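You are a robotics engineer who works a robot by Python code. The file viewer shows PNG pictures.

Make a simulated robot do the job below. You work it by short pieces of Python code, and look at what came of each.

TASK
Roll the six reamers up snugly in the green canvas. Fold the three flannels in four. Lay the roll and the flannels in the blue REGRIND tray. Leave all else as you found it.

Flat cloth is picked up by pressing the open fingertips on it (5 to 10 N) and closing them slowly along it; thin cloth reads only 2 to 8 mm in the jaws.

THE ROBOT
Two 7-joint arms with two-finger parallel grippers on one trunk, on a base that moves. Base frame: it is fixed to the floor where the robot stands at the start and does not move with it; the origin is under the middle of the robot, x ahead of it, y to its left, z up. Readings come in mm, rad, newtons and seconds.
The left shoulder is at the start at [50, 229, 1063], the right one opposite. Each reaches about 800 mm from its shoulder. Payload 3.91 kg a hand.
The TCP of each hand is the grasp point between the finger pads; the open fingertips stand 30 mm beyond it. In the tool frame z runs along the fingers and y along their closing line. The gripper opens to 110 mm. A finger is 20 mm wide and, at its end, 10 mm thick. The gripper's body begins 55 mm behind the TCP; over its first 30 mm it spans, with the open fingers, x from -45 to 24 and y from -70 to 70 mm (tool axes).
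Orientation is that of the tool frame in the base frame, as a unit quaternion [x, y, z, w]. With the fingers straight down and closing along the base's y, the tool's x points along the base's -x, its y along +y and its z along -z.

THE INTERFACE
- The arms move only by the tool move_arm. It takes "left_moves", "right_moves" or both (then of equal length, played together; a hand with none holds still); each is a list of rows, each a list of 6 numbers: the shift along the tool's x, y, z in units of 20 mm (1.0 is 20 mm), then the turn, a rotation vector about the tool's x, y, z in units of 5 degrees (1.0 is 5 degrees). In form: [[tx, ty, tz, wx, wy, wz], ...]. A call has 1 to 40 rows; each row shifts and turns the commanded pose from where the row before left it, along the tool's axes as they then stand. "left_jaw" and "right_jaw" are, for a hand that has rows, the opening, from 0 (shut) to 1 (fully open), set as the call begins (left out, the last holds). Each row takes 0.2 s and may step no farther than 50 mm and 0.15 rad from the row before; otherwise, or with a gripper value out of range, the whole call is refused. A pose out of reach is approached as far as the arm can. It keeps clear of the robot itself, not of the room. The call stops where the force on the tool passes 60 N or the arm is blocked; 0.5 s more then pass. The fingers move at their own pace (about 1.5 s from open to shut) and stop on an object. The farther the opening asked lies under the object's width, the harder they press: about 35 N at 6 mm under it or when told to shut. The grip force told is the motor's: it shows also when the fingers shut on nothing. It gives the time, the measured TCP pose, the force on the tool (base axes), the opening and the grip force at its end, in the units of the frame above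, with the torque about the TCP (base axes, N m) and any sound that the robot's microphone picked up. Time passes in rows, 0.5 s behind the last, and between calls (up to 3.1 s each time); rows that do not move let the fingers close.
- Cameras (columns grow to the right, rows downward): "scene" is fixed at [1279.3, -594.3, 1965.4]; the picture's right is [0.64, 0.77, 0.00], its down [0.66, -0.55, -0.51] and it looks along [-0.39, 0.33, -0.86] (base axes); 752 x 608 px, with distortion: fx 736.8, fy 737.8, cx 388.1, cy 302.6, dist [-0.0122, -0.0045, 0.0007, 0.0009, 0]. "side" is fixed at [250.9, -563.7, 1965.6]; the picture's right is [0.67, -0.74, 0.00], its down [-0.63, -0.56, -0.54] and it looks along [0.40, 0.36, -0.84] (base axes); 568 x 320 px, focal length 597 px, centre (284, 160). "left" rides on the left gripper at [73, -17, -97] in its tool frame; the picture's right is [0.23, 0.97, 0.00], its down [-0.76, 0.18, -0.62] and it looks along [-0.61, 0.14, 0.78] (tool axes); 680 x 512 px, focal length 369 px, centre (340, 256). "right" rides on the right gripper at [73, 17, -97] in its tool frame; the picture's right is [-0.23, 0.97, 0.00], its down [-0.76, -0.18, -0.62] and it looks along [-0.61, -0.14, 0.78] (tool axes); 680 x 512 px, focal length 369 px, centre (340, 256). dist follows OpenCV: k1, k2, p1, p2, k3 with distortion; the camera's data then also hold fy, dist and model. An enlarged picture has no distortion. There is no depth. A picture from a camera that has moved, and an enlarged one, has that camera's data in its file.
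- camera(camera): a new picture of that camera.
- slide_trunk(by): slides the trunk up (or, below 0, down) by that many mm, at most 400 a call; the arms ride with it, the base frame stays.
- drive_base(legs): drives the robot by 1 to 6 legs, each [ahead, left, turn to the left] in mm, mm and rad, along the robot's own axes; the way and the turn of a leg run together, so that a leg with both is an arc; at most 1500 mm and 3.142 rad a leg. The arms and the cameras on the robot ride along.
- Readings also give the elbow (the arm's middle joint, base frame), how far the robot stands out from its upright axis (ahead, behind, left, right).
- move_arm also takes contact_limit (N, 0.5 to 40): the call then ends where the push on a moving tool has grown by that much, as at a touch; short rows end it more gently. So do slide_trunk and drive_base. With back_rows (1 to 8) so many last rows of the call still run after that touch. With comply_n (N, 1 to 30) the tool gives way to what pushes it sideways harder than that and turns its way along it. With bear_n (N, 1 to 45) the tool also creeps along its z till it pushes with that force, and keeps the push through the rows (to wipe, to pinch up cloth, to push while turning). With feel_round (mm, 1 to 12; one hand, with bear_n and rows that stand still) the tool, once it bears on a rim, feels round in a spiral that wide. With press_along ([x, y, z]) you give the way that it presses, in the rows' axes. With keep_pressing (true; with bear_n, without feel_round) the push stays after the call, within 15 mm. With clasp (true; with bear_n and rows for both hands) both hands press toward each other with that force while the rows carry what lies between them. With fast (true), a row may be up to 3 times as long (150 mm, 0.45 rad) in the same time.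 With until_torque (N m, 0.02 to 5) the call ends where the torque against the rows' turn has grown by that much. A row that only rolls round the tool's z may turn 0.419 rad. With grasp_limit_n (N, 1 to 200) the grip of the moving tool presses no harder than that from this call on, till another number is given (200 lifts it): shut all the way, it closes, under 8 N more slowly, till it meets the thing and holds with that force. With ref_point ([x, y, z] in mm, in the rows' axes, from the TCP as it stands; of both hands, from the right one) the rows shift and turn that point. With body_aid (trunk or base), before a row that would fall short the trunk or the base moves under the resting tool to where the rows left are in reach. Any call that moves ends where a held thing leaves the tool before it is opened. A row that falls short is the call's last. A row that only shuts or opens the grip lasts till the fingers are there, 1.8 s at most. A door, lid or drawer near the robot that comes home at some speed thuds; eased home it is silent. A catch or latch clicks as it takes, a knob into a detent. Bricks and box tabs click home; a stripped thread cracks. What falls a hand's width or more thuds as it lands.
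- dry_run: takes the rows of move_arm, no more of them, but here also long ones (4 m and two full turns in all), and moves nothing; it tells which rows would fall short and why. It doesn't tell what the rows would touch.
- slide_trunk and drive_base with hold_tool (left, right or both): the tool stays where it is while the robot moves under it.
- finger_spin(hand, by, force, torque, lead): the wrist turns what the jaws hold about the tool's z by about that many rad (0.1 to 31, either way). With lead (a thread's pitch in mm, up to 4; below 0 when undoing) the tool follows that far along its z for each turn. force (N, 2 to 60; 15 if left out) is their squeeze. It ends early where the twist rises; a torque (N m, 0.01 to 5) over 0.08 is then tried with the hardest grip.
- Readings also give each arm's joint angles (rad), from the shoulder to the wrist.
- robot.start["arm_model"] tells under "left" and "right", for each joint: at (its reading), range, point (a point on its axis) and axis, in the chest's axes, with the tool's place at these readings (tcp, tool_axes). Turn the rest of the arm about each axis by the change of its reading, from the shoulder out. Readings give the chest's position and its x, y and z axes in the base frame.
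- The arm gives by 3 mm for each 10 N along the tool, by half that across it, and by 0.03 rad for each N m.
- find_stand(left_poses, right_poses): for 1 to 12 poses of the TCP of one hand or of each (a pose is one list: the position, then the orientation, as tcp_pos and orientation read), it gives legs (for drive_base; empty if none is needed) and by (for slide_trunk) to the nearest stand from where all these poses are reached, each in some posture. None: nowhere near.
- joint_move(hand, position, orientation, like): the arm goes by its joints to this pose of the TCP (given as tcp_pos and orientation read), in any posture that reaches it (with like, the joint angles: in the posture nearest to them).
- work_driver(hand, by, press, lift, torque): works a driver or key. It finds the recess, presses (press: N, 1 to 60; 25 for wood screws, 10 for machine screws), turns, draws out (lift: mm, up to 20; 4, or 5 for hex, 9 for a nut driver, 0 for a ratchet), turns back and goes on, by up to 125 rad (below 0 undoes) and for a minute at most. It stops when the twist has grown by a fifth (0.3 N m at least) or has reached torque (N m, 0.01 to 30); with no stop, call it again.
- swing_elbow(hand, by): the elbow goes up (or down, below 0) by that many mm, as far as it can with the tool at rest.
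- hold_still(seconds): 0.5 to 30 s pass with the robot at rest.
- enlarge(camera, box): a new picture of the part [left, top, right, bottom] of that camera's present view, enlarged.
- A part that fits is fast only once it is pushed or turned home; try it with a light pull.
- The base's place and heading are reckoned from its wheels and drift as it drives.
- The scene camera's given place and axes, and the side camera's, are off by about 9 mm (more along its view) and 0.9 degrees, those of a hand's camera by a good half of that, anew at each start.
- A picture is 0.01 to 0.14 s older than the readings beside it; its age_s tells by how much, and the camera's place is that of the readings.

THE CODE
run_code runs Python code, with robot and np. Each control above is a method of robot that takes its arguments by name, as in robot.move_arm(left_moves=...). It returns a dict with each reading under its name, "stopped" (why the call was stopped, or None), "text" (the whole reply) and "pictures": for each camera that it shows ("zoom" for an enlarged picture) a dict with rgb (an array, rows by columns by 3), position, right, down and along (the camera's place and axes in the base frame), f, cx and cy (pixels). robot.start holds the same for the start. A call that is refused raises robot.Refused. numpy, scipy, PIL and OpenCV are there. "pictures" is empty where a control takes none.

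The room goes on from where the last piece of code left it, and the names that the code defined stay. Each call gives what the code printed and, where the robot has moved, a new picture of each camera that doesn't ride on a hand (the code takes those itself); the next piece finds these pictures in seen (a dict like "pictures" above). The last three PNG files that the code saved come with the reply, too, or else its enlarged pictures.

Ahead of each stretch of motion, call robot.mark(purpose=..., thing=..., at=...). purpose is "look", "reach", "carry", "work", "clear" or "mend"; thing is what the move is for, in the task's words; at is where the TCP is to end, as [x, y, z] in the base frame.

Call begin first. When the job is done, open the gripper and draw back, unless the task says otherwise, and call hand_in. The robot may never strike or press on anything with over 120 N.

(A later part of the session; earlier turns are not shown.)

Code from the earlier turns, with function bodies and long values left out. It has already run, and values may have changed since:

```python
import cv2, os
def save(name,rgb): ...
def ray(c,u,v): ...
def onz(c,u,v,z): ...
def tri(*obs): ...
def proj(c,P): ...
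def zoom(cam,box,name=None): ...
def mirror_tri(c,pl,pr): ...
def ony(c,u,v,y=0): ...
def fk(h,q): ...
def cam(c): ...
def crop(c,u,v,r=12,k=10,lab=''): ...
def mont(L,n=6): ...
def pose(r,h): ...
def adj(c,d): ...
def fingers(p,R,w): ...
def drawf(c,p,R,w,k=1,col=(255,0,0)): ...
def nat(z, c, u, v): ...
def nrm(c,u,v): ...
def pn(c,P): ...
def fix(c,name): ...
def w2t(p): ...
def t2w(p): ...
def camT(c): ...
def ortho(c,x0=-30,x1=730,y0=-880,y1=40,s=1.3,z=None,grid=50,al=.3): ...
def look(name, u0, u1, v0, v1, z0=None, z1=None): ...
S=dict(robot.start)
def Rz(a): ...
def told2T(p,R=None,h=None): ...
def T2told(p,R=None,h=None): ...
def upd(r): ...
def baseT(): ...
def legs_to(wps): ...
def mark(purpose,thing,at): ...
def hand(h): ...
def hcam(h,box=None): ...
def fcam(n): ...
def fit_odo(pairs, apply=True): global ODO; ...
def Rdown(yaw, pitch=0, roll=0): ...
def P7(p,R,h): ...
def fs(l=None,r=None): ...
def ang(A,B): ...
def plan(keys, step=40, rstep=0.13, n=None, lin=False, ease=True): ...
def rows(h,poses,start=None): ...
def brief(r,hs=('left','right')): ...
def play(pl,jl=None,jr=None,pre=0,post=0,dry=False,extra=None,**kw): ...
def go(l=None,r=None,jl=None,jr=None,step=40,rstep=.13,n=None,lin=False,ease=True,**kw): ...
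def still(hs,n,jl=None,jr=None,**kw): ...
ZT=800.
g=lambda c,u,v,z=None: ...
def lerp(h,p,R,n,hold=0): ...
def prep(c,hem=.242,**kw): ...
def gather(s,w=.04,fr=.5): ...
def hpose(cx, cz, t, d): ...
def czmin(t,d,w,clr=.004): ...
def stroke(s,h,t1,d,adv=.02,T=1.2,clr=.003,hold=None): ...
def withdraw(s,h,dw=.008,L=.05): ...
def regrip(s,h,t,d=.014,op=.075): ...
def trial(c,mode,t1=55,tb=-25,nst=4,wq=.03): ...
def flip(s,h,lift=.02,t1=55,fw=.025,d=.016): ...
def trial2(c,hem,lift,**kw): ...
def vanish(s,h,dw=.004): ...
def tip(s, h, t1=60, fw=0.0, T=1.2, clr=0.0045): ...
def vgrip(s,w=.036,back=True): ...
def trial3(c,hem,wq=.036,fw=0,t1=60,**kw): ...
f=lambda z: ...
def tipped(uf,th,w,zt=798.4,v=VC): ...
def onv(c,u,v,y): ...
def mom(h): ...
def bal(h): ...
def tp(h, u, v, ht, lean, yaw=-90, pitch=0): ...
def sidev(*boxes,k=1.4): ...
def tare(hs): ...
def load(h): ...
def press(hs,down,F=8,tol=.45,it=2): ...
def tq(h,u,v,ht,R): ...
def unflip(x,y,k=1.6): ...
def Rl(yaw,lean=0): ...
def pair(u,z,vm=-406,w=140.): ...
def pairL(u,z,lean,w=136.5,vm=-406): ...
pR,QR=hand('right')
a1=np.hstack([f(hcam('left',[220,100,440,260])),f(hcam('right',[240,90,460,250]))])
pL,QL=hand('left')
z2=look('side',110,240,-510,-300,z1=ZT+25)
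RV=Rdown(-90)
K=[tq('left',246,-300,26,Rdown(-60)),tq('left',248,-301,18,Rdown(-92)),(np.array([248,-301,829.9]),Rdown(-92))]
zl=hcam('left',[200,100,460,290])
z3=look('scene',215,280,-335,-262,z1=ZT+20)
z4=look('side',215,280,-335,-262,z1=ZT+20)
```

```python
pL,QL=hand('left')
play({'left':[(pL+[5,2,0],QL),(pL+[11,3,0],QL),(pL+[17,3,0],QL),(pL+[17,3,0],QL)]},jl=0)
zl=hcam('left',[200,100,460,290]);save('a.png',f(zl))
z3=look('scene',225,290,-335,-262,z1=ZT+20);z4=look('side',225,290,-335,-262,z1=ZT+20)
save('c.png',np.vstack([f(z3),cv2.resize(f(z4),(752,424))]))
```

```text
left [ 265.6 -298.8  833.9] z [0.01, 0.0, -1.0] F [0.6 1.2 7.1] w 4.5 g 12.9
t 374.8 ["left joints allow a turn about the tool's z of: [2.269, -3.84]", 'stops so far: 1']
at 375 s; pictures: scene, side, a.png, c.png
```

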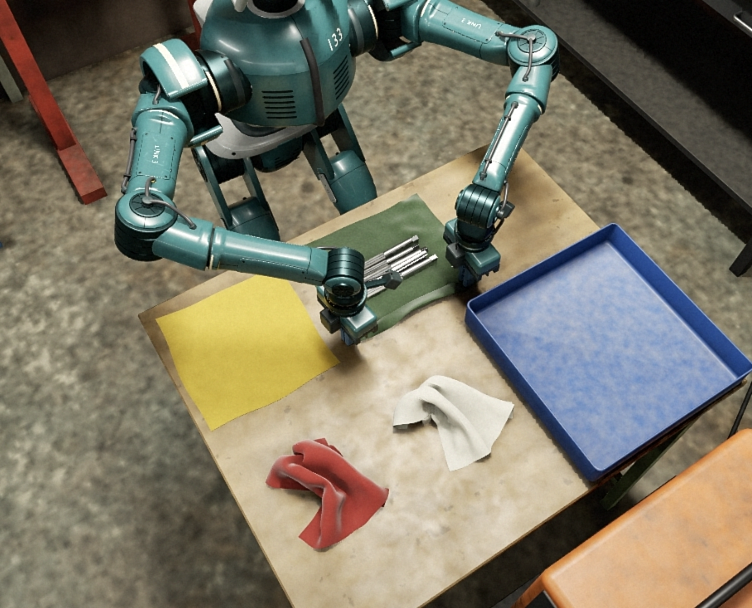

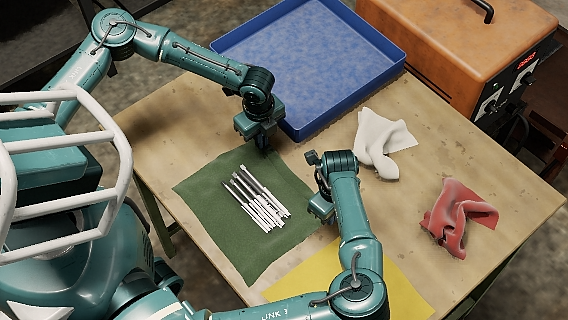

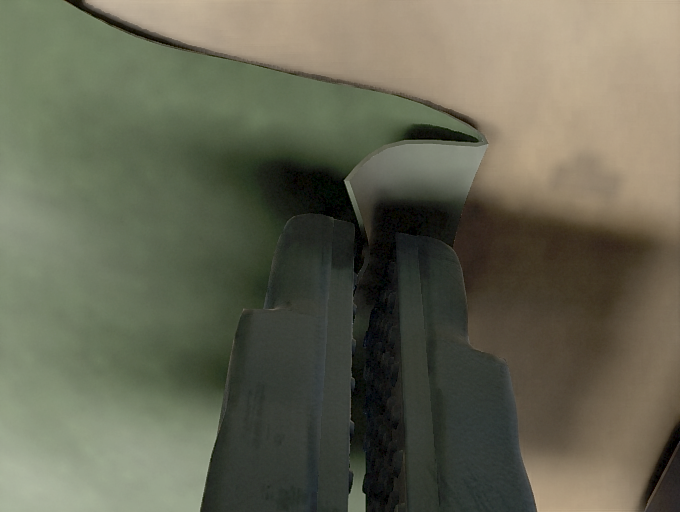

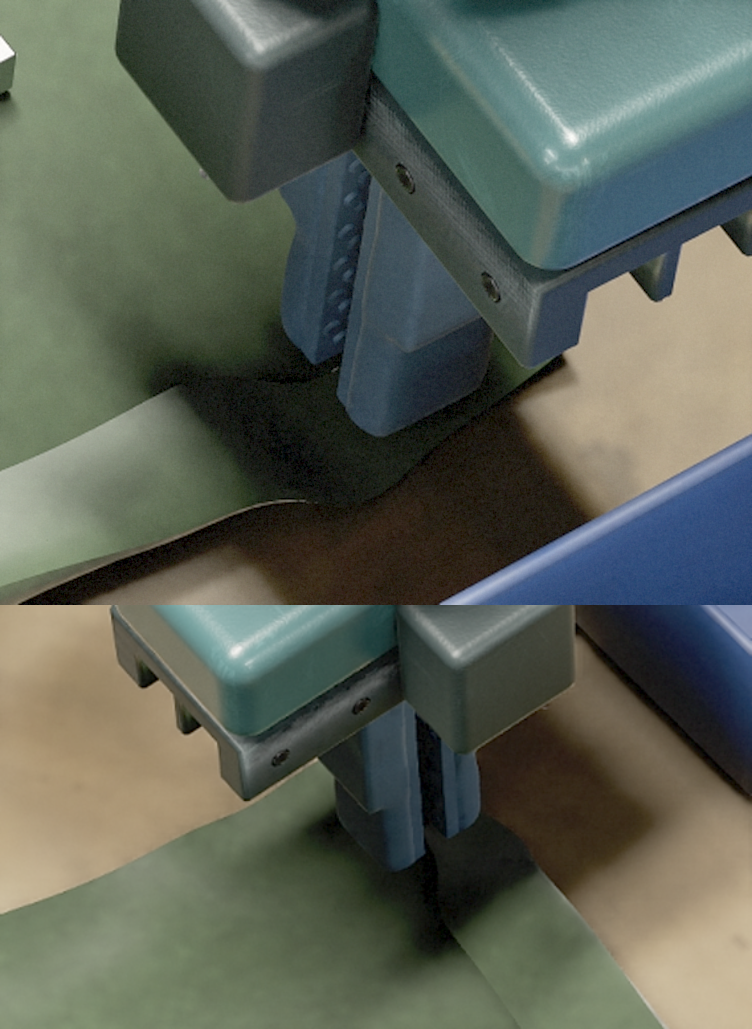

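```python
pL,QL=hand('left')
play({'left':[(pL+[0,0,0],QL),(pL+[-1,0,4],QL),(pL+[-5,1,12],QL),(pL+[-10,2,20],QL)]},jl=0)
zl=hcam('left',[200,100,460,290]);save('a.png',f(zl))
z3=look('scene',225,290,-335,-262,z1=ZT+30);z4=look('side',225,290,-335,-262,z1=ZT+30)
save('c.png',np.vstack([f(z3),cv2.resize(f(z4),(752,424))]))
```

```text
left [ 255.1 -296.1  850.4] z [0.0, 0.0, -1.0] F [ 0.4 -0.2  0.3] w 1.5 g 34.7
t 376.2 ["left joints allow a turn about the tool's z of: [2.443, -3.84]", 'stops so far: 1']
at 376 s; pictures: scene, side, a.png, c.png
```

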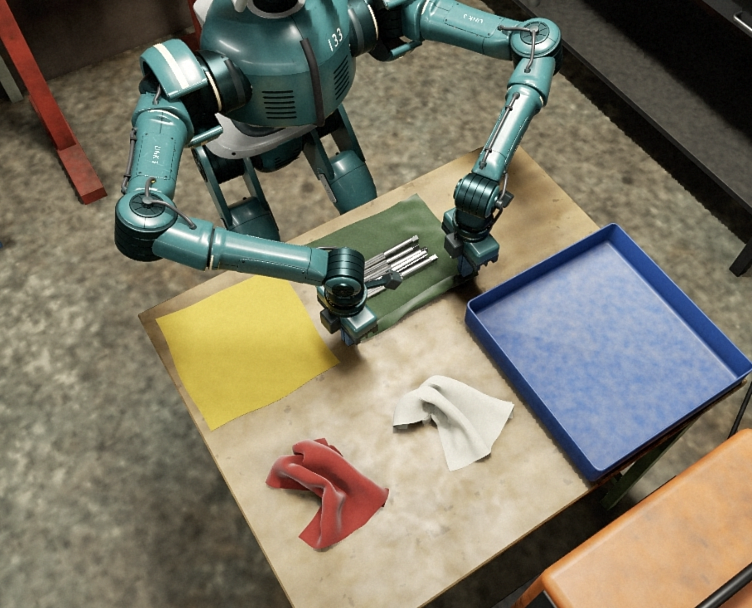

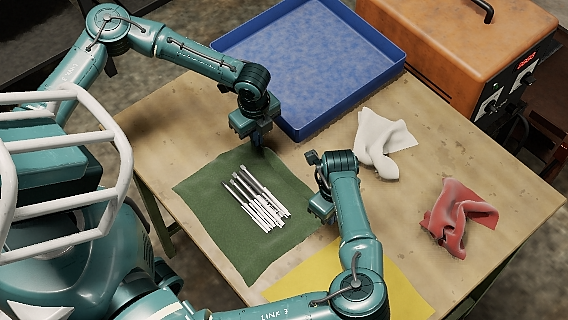

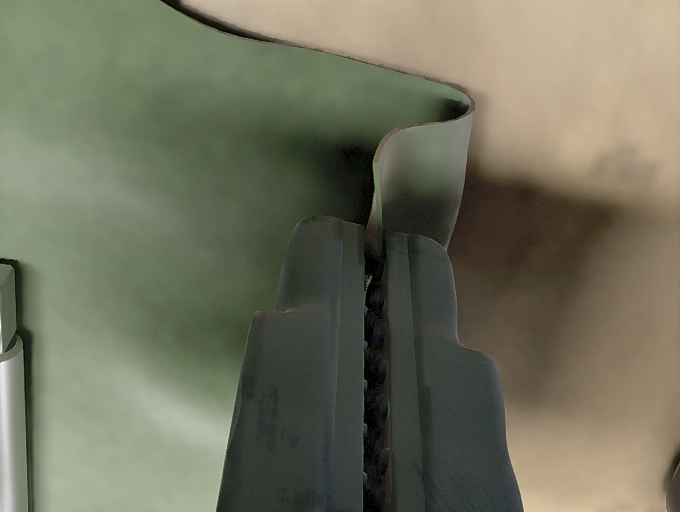

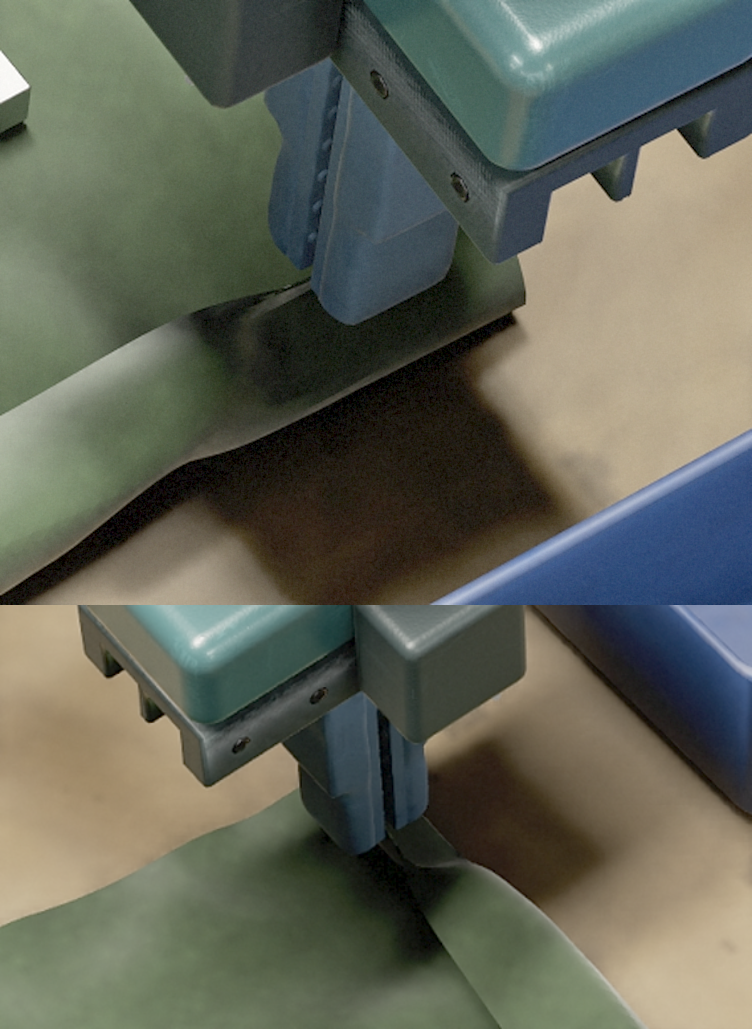

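```python
pR,QR=hand('right');RCORN=(pR.copy(),QR.copy())
K=[(pR+[0,-1,22],QR),tq('right',200,-500,52,Rdown(-88)),tq('right',128,-422,42,RV),tq('right',125,-415,26,RV)]
pl=plan({'right':K},step=[14,42,42,16]);pl['right']=[(pR,QR)]+pl['right']
o=play(pl,dry=True)
if 'every row' in o['text']:
    mark('mend','reamer',K[-1][0])
    play(pl,jr=21)
cr=hcam('right');save('a.png',f({'rgb':ortho(cr,110,215,-500,-320,5,ZT+3+8,grid=10,al=.2)}))
z4=look('scene',235,280,-570,-510,z1=ZT+20);save('b.png',f(z4))
```

```text
10 rows: every row is in reach
right [ 125.5 -414.   857.5] z [0.0, -0.0, -1.0] F [-0.4 -0.3  0.3] w 20.7 g 0.0
t 378.9 ["right joints allow a turn about the tool's z of: [3.665, -2.967]", 'stops so far: 1']
at 379 s; pictures: scene, side, a.png, b.png
```

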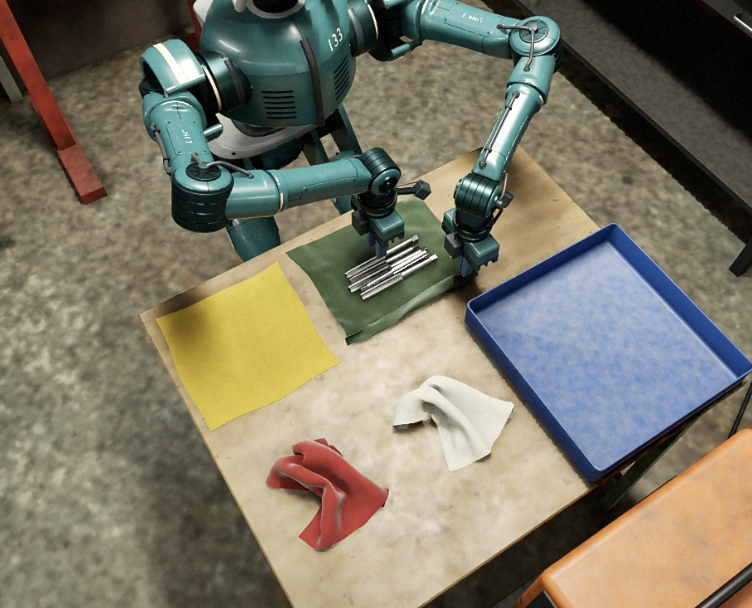

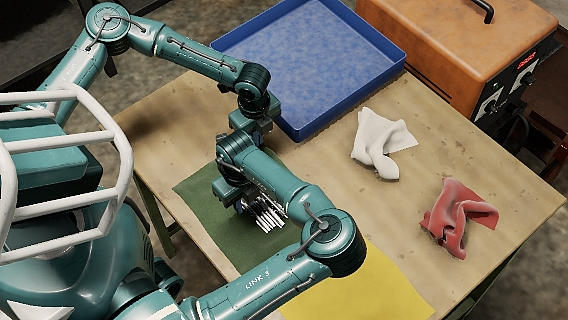

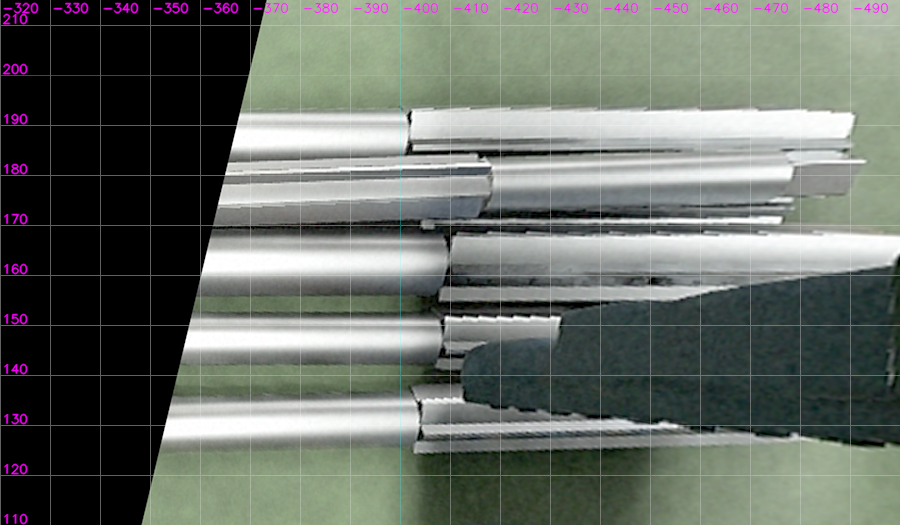

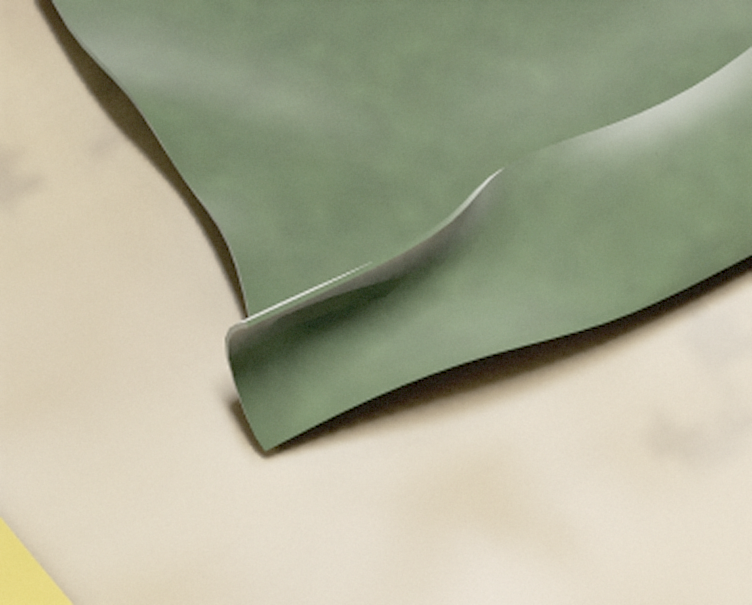

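```python
K=[tq('right',124,-414,14,RV),tq('right',121,-414,9.5,RV),tq('right',119,-414,4,RV)]
go(r=K,step=[8,4.5,4.5])
a1=f(hcam('right'))
if abs(S['right_wrist_force'][2])<4:
    still(['right'],1,jr=0)
save('a.png',np.vstack([a1,f(hcam('right'))]))
```

```text
right [ 121.2 -413.7  844. ] z [0.01, 0.01, -1.0] F [ 2.2 -1.7 18.9] w 21.0 g 1.3
t 380.0 ["right joints allow a turn about the tool's z of: [3.491, -2.967]", 'stops so far: 1']
at 380 s; pictures: scene, side, a.png
```

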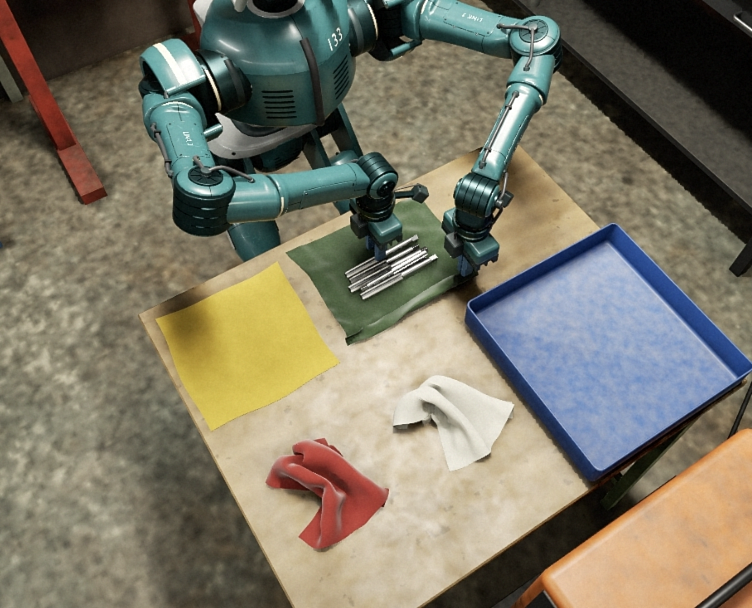

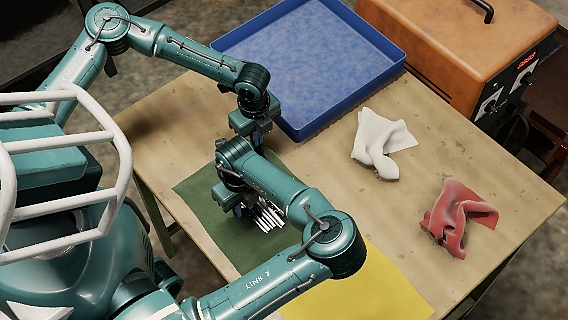

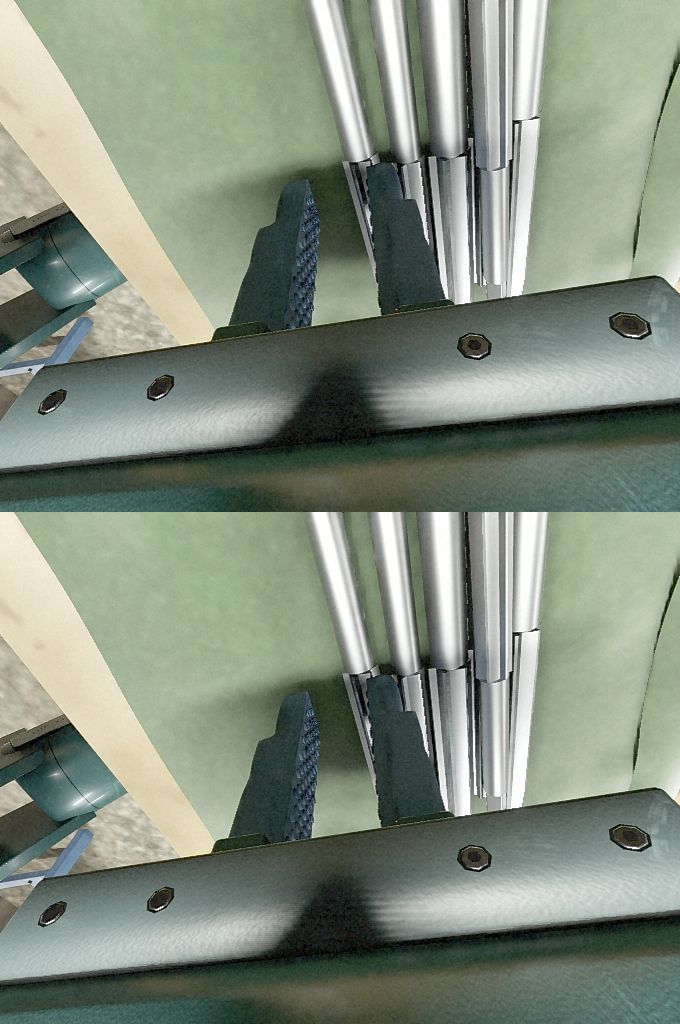

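```python
print(hand('left'), hand('right'))
```

```text
(array([ 254.8, -296.3,  850.4]), array([[ 0.,  1.,  0.],
       [ 1., -0.,  0.],
       [ 0.,  0., -1.]])) (array([ 121.2, -413.7,  844. ]), array([[ 0.,  1.,  0.],
       [ 1., -0.,  0.],
       [ 0.,  0., -1.]]))
at 380 s; pictures: none, as the robot has not moved
```

```python
cr=hcam('right');cl=hcam('left')
save('a.png',f(cr));save('b.png',f(cl))
c=look('scene',0,320,-600,-220);save('c.png',f(c))
print(S['right_wrist_force'],S['left_wrist_force'])
```

```text
[2.0, -1.9, 18.9] [0.2, 0.0, 0.1]
at 380 s; pictures: a.png, b.png, c.png
```

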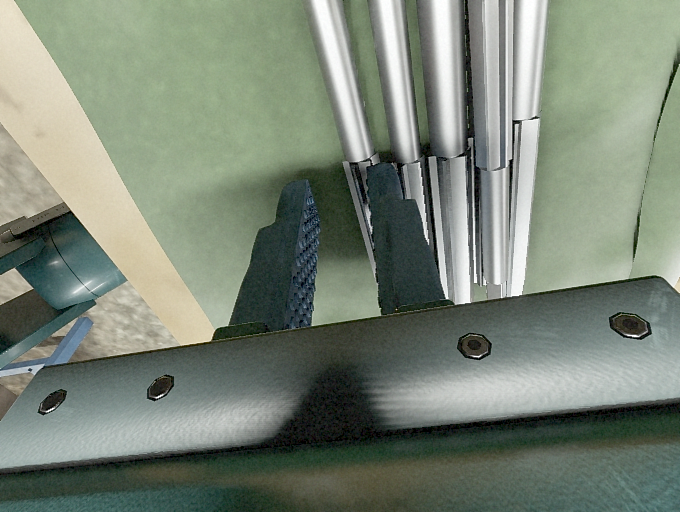

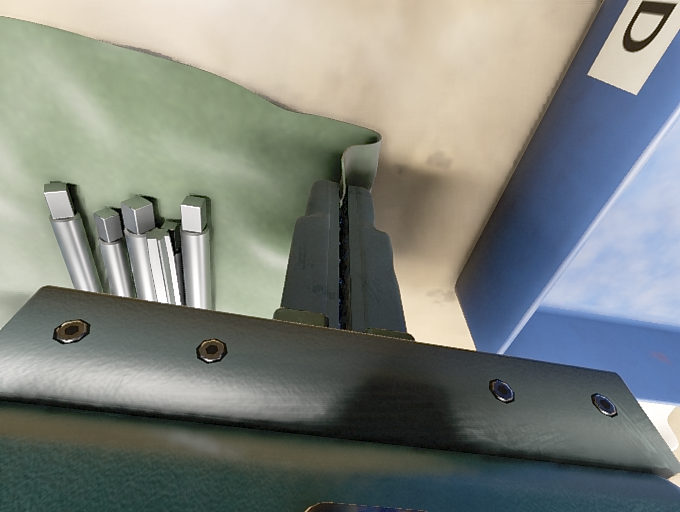

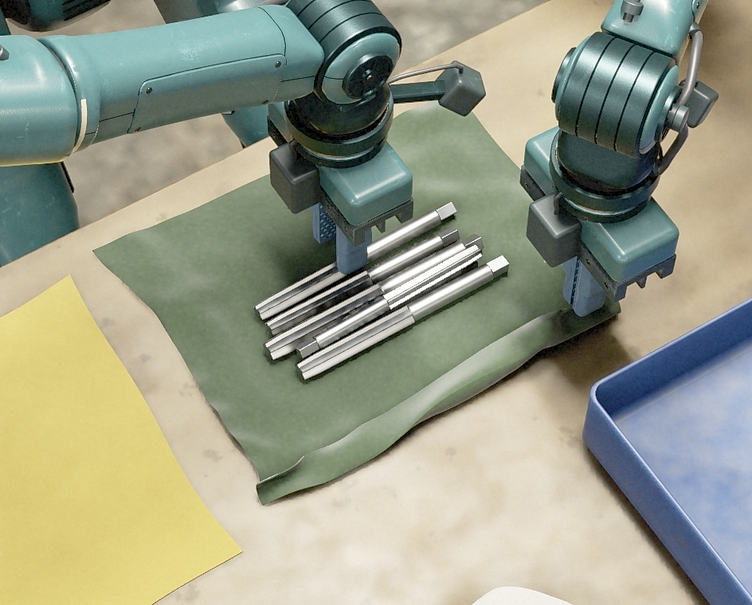

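```python
mark('mend','rear reamer',[103,-413.7,850])
mv=[[0,0,-4.2/20,0,0,0],[0,-4/20,0,0,0,0],[0,-6/20,0,0,0,0],[0,-5/20,0,0,0,0],[0,-2/20,0,0,0,0],[0,0,0,0,0,0],[0,0,-6/20,0,0,0]]
r=upd(robot.move_arm(right_moves=mv));brief(r)
cr=hcam('right');save('a.png',f(cr))
save('b.png',f({'rgb':ortho(cr,90,220,-470,-290,4,ZT+3+7,10,.25)}))
```

```text
left [ 255.1 -296.3  850.1] z [0.0, 0.0, -1.0] F [ 0.  -0.1  0.1] w 1.5 g 34.7
right [ 101.5 -413.8  845.9] z [-0.0, 0.0, -1.0] F [0.1 0.  0.1] w 20.7 g 0.1
t 381.7 ["right joints allow a turn about the tool's z of: [3.665, -2.967]", 'stops so far: 1']
at 382 s; pictures: scene, side, a.png, b.png
```

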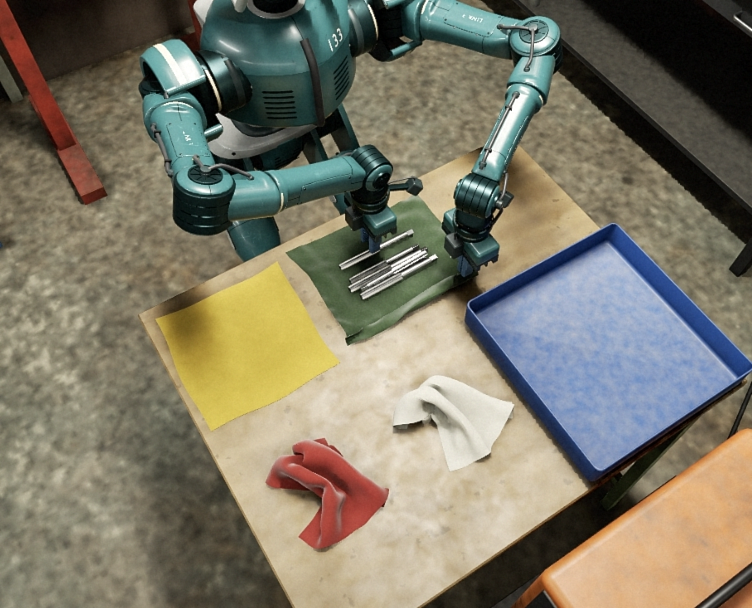

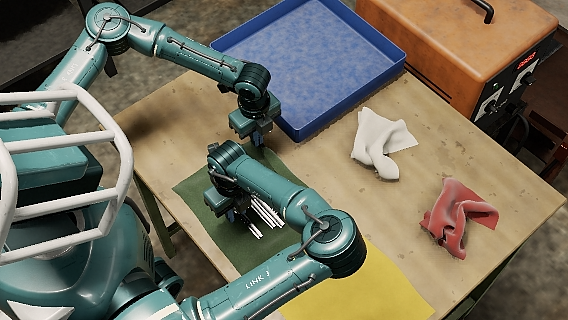

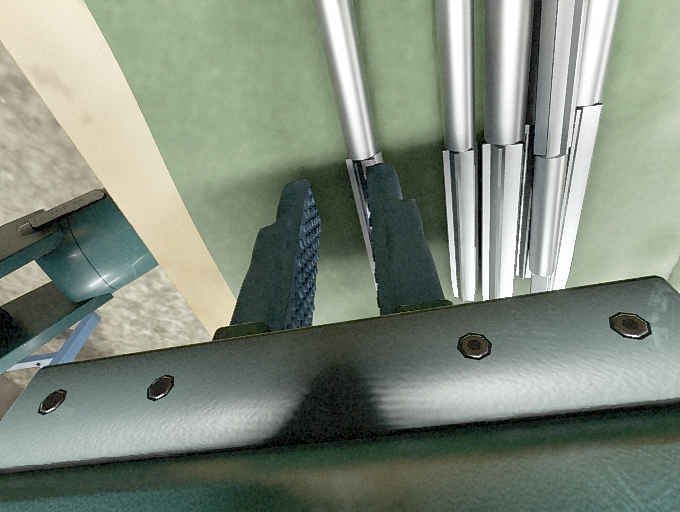

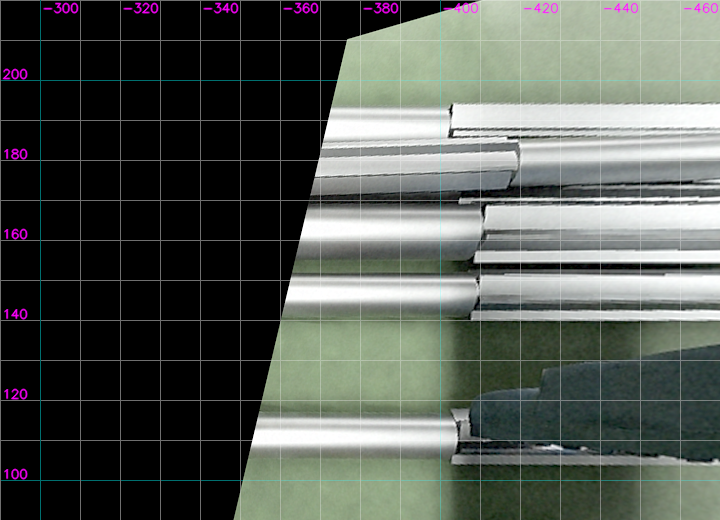

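```python
o=go(r=[tp('right',111,-412,16,0),tp('right',111,-412,4,0),tp('right',118,-412,26,0),tp('right',160,-412,30,0),tp('right',167.5,-412,22,0)],dry=True)
mark('reach','rear reamer',tp('right',111,-412,4,0)[0])
go(r=[tp('right',110.5,-412,15,0),tp('right',111,-412,3.5,0)],jr=27,step=[8,6],post=1)
cr=hcam('right');save('a.png',f(cr))
```

```text
3 rows: every row is in reach
right [ 111.3 -412.4  837. ] z [0.0, -0.0, -1.0] F [-0.3 -0.1  0.3] w 26.7 g 0.0
t 383.1 ["right joints allow a turn about the tool's z of: [3.491, -2.967]", 'stops so far: 1']
at 383 s; pictures: scene, side, a.png
```

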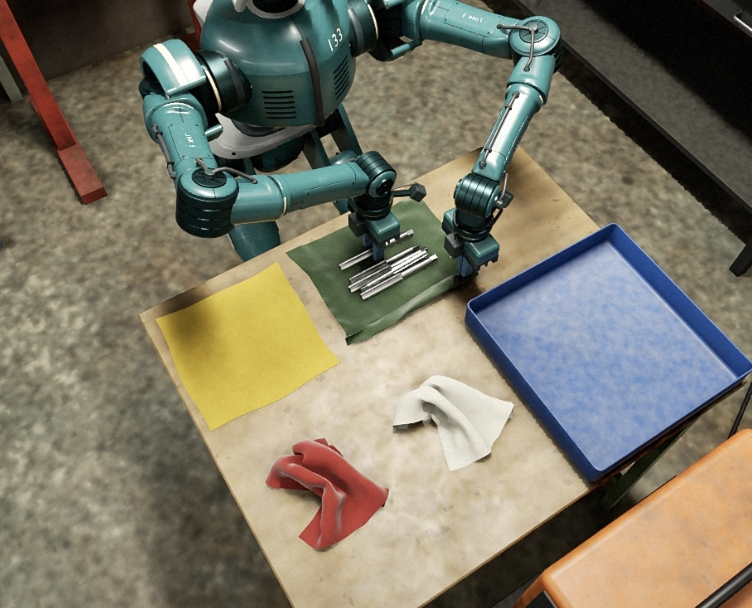

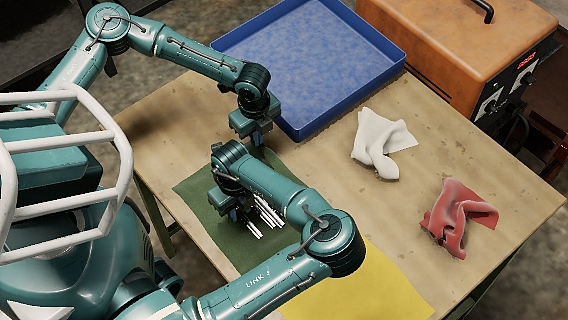

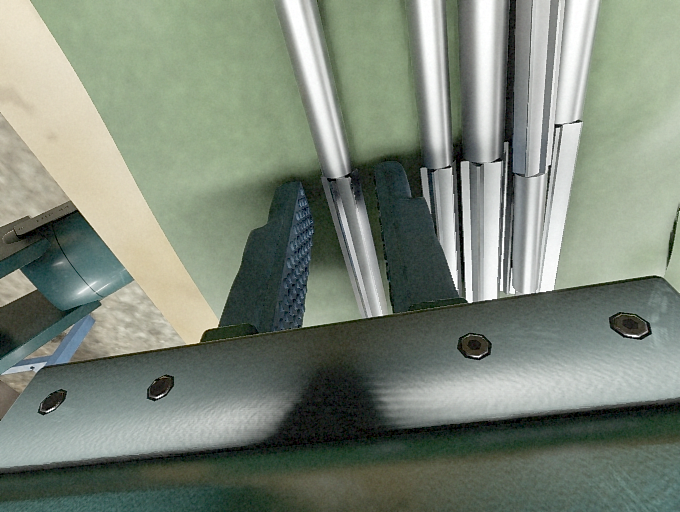

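```python
p,R=hand('right')
play({'right':lerp('right',p+[0,0,-1],R,1,3)},jr=0)
if S['right_gripper_width']>8:
    mark('carry','rear reamer',tp('right',167,-412,24,0)[0])
    go(r=[tp('right',114,-412,20,0),tp('right',135,-412,31,0),tp('right',163,-412,31,0),tp('right',167,-412,26,0)],step=[12,16,14,6])
cr=hcam('right');save('a.png',f(cr))
print(mom('right'))
save('b.png',f(look('scene',100,230,-520,-300)))
```

```text
right [ 111.4 -412.5  835.9] z [0.0, -0.0, -1.0] F [-0.1 -0.   0.5] w 13.5 g 34.9
t 384.0 ["right joints allow a turn about the tool's z of: [3.491, -2.967]", 'stops so far: 1']
right [ 167.3 -411.9  858.2] z [-0.01, -0.0, -1.0] F [-0.1 -0.1 -1.5] w 13.5 g 35.1
t 385.7 ["right joints allow a turn about the tool's z of: [3.665, -2.793]", 'stops so far: 1']
[-0.019, 0.012, -0.01]
at 386 s; pictures: scene, side, a.png, b.png
```

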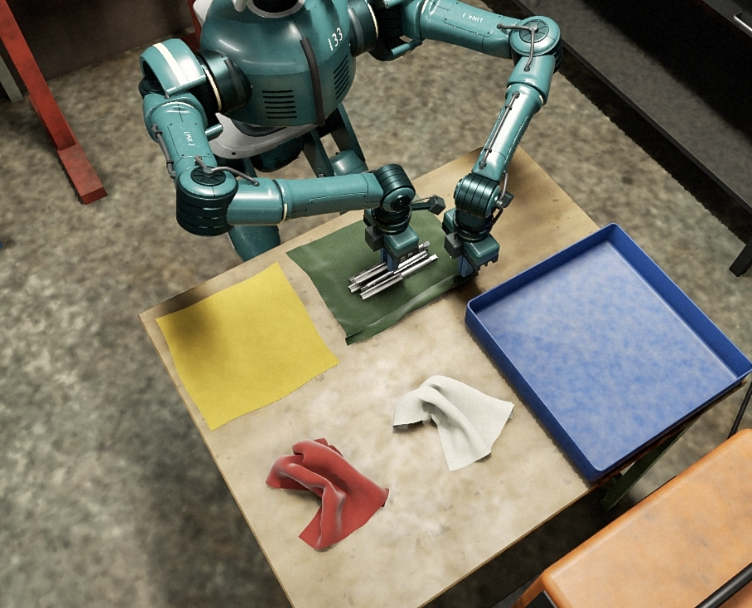

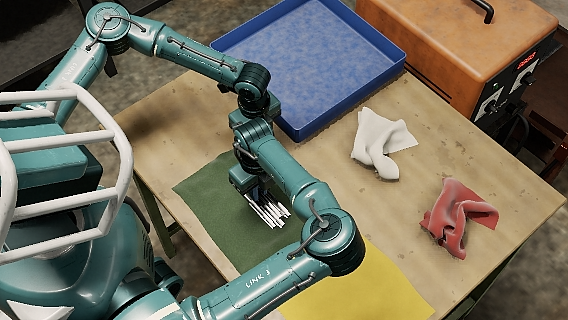

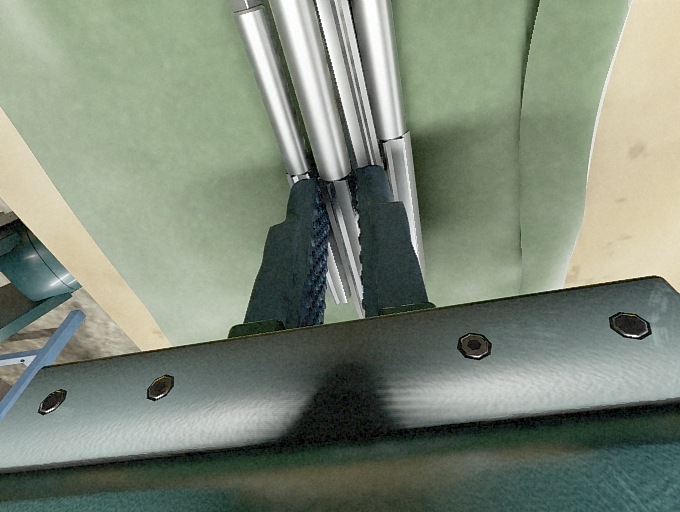

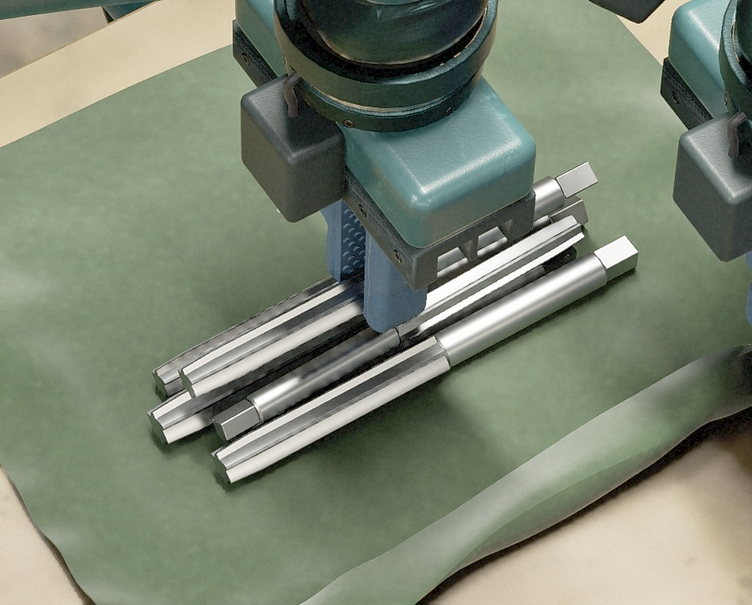

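```python
r=upd(robot.move_arm(right_moves=[[0,0,1.5/20,0,0,0]]*2+[[0,0,.8/20,0,0,0]]*5,contact_limit=0.9));brief(r,['right'])
print(mom('right'))
cr=hcam('right');save('a.png',f(cr))
save('b.png',f(look('scene',130,210,-510,-310)))
```

```text
right [ 167.1 -411.9  852.6] z [-0.0, 0.0, -1.0] F [-0.3 -0.5  0.1] w 13.5 g 35.1
t 387.8 ["right joints allow a turn about the tool's z of: [3.665, -2.793]", 'stops so far: 1', "stopped in row 7 (right hand): the force on the tool changed by as much as was asked; the commanded pose now lies on the row's line, as far along as the tool got"]
[-0.014, 0.062, -0.02]
at 388 s; pictures: scene, side, a.png, b.png
```

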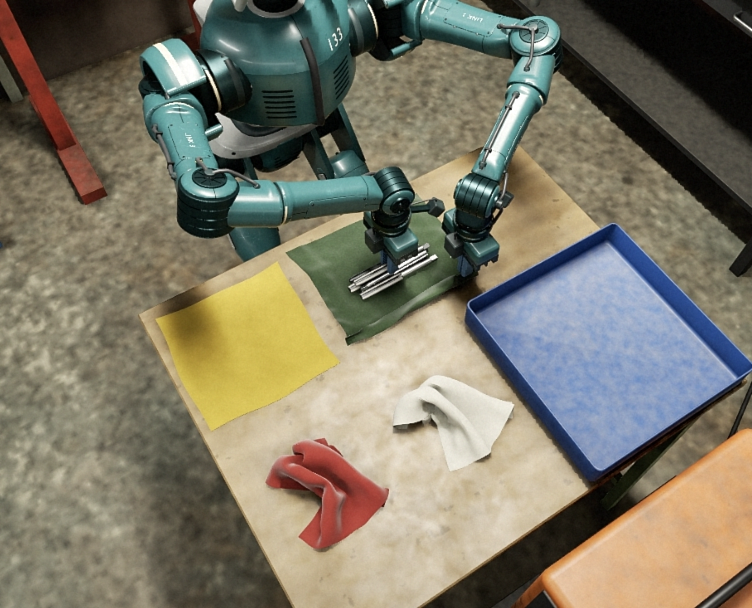

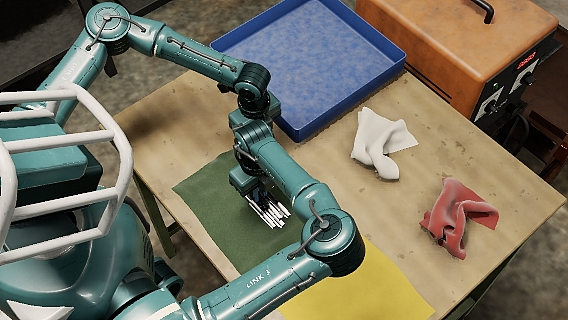

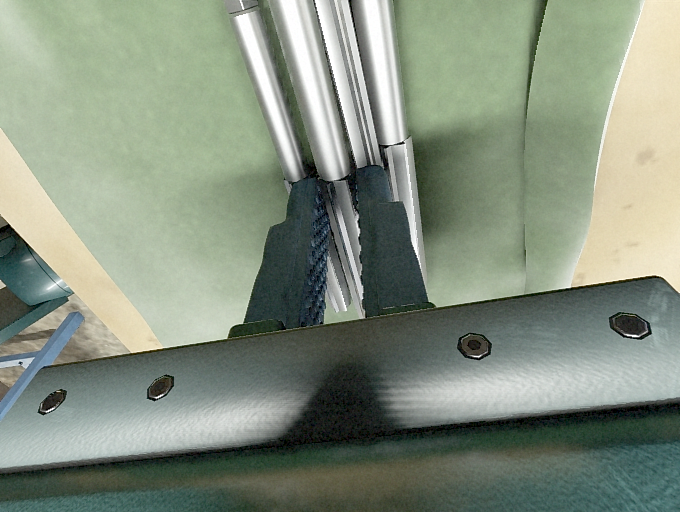

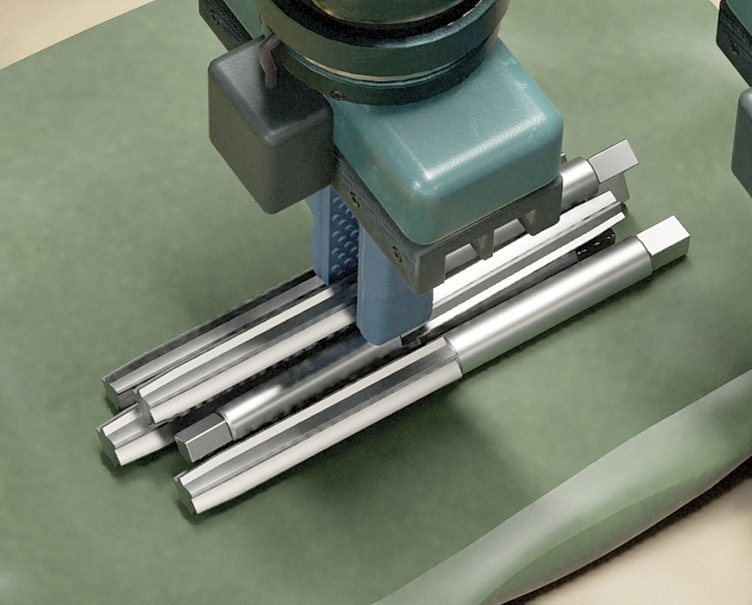

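```python
print(RCORN)
mark('clear','rear reamer',[167,-412,875])
still(['right'],3,jr=21)
pc,Rc=RCORN
mark('reach','green canvas',pc+[0,0,30])
go(r=[tp('right',167,-412,36,0),(np.array([200,-470,885.]),Rdown(-88)),(pc+[0,0,36],Rc)],jr=26,step=[15,35,35])
cr=hcam('right');save('a.png',f(cr))
save('b.png',f(look('scene',130,300,-590,-310)))
```

```text
(array([ 254.7, -552.9,  838.9]), array([[-0.1,  1. , -0. ],
       [ 1. ,  0.1,  0. ],
       [ 0. , -0. , -1. ]]))
right [ 167.1 -411.8  852.7] z [-0.0, 0.0, -1.0] F [-0.1 -0.1  0.5] w 20.4 g 0.0
t 388.8 ["right joints allow a turn about the tool's z of: [3.665, -2.793]", 'stops so far: 1']
right [ 253.8 -553.6  875. ] z [-0.0, 0.01, -1.0] F [-0.7  0.   0.3] w 25.5 g 0.0
t 390.7 ["right joints allow a turn about the tool's z of: [3.84, -2.269]", 'stops so far: 1']
at 391 s; pictures: scene, side, a.png, b.png
```

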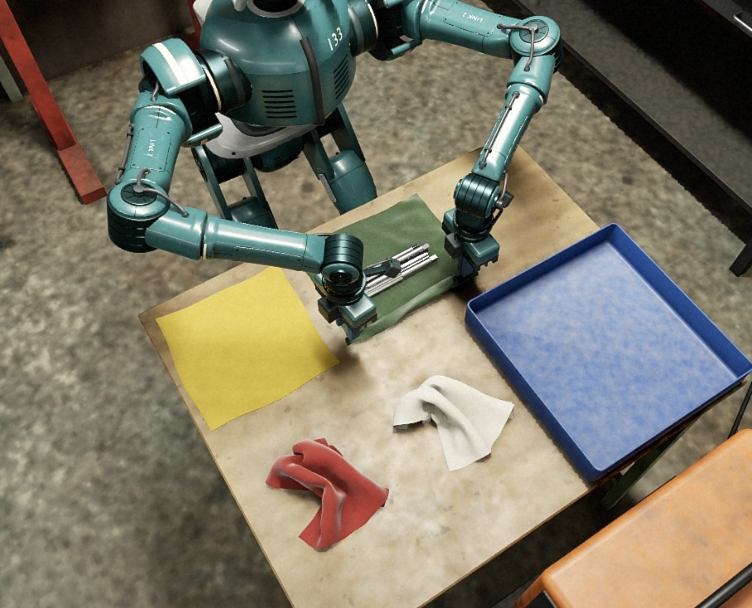

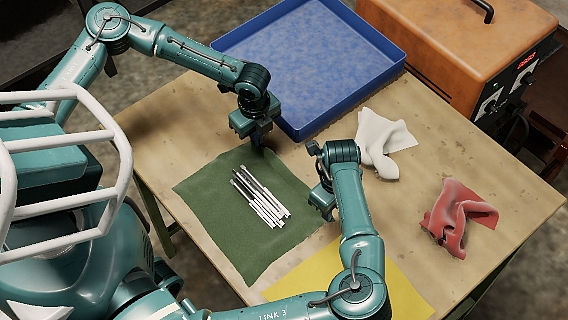

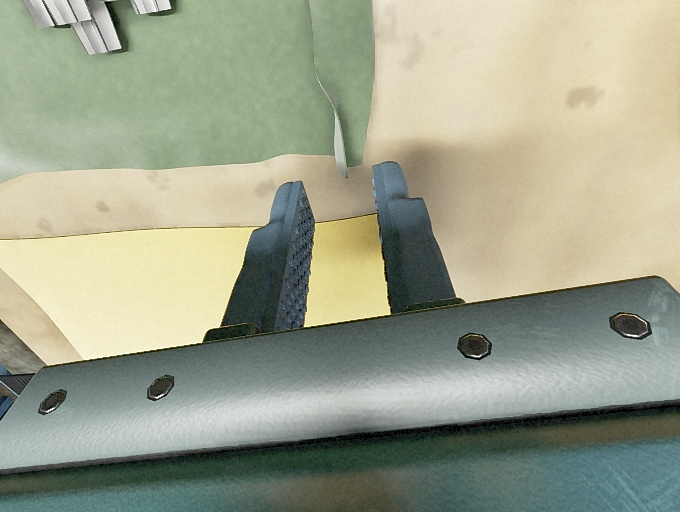

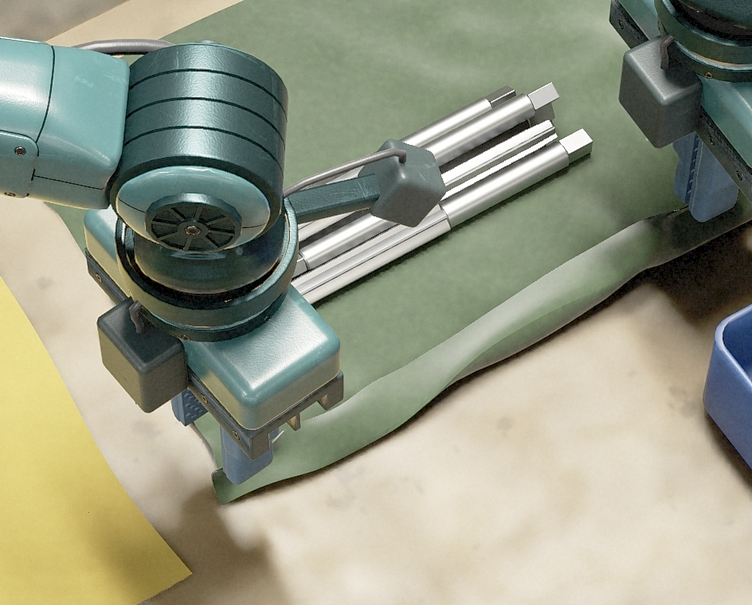

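```python
print(onz(cr,347,178,ZT+3+18),onz(cr,337,110,ZT+3+18),onz(cr,362,166,ZT+3))
go(r=[(pc+[0,2,0],Rc)],step=14)
cr=hcam('right');save('a.png',f(cr))
still(['right'],4,jr=0)
cr=hcam('right');save('b.png',f(cr))
save('c.png',sidev([200,140,330,250]))
```

```text
[ 254.2 -558.1  821. ] [ 253.5 -528.5  821. ] [ 261.2 -561.4  803. ]
right [ 255.4 -550.5  839.2] z [-0.0, 0.01, -1.0] F [-0.1 -0.   0.4] w 25.5 g 0.0
t 391.7 ["right joints allow a turn about the tool's z of: [3.84, -2.269]", 'stops so far: 1']
right [ 255.3 -550.7  839.4] z [-0.0, 0.01, -1.0] F [-0.1 -0.2  0.8] w 1.8 g 35.1
t 393.5 ["right joints allow a turn about the tool's z of: [3.84, -2.269]", 'stops so far: 1']
at 394 s; pictures: scene, side, a.png, b.png, c.png
```

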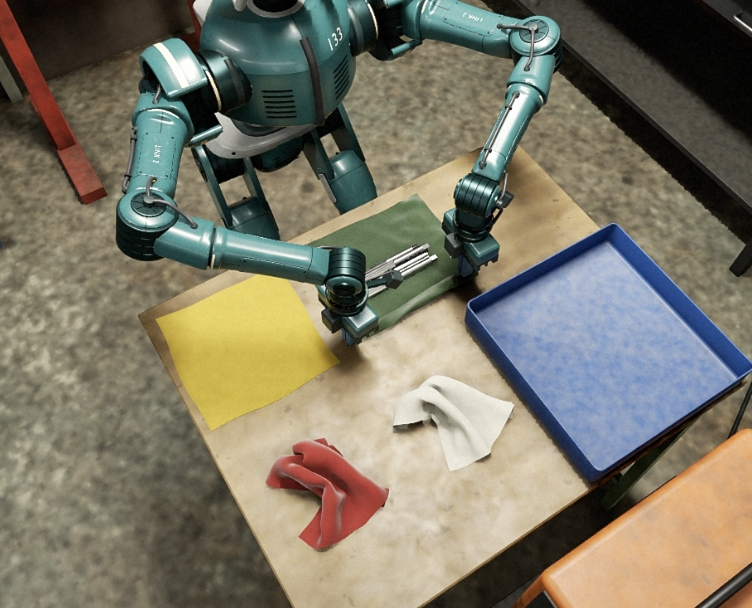

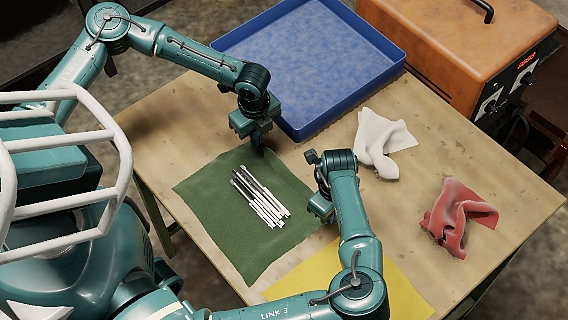

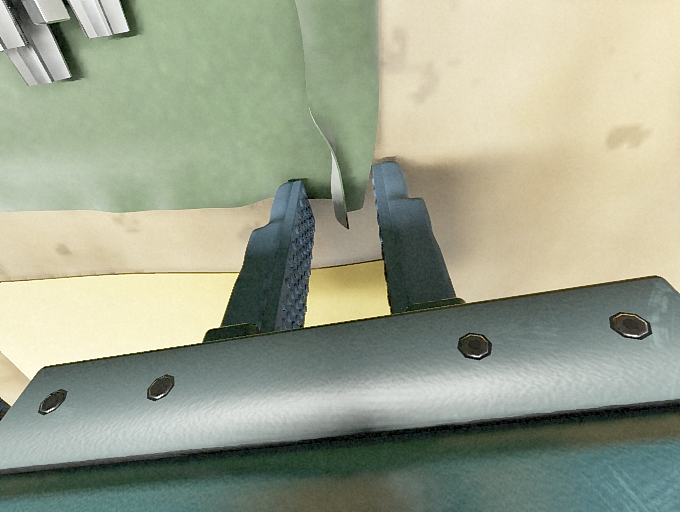

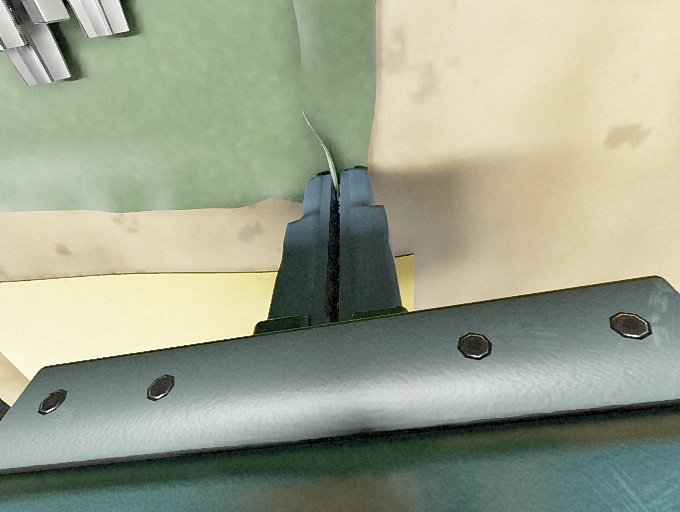

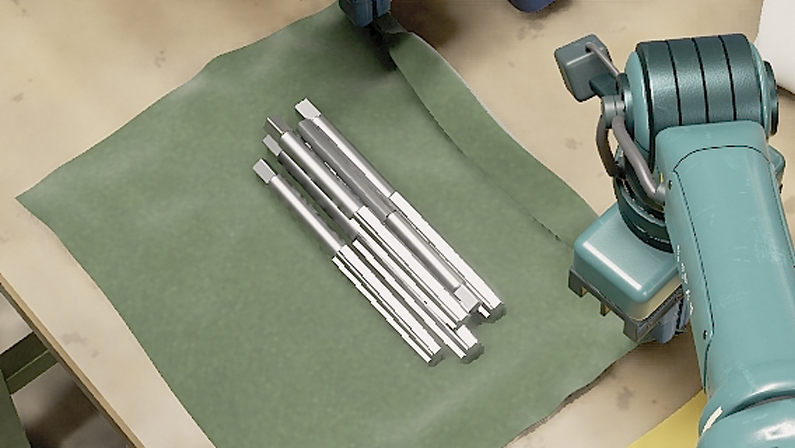

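```python
cl=hcam('left');save('a.png',f(cl))
cs=look('side',100,280,-560,-280)
save('b.png',f({'rgb':ortho(cs,100,290,-570,-260,2.6,ZT+7,10,.15)}))
KL=[tp('left',242,-291,50,-5,-91),tp('left',207,-288,72,-15),tp('left',170,-288,68,-25),tp('left',140,-288,42,-35),tp('left',128,-288,20,-38)]
KR=[tp('right',240,-553,46,-5,-86),tp('right',205,-554,68,-15,-88),tp('right',170,-554,66,-25),tp('right',140,-554,42,-35),tp('right',128,-554,20,-38)]
o=go(l=KL,r=KR,step=20,dry=True)
```

```text
12 rows: right hand would fall short: row 11, 12 (row 11: joint 4 at its end (1 is at the shoulder); short by 19.0 mm and 0.035 rad; the last pose is in reach with the trunk moved by 50.0 mm; with body_aid the robot looks for a place from which the rows are in reach)
at 394 s; pictures: scene, side, a.png, b.png
```

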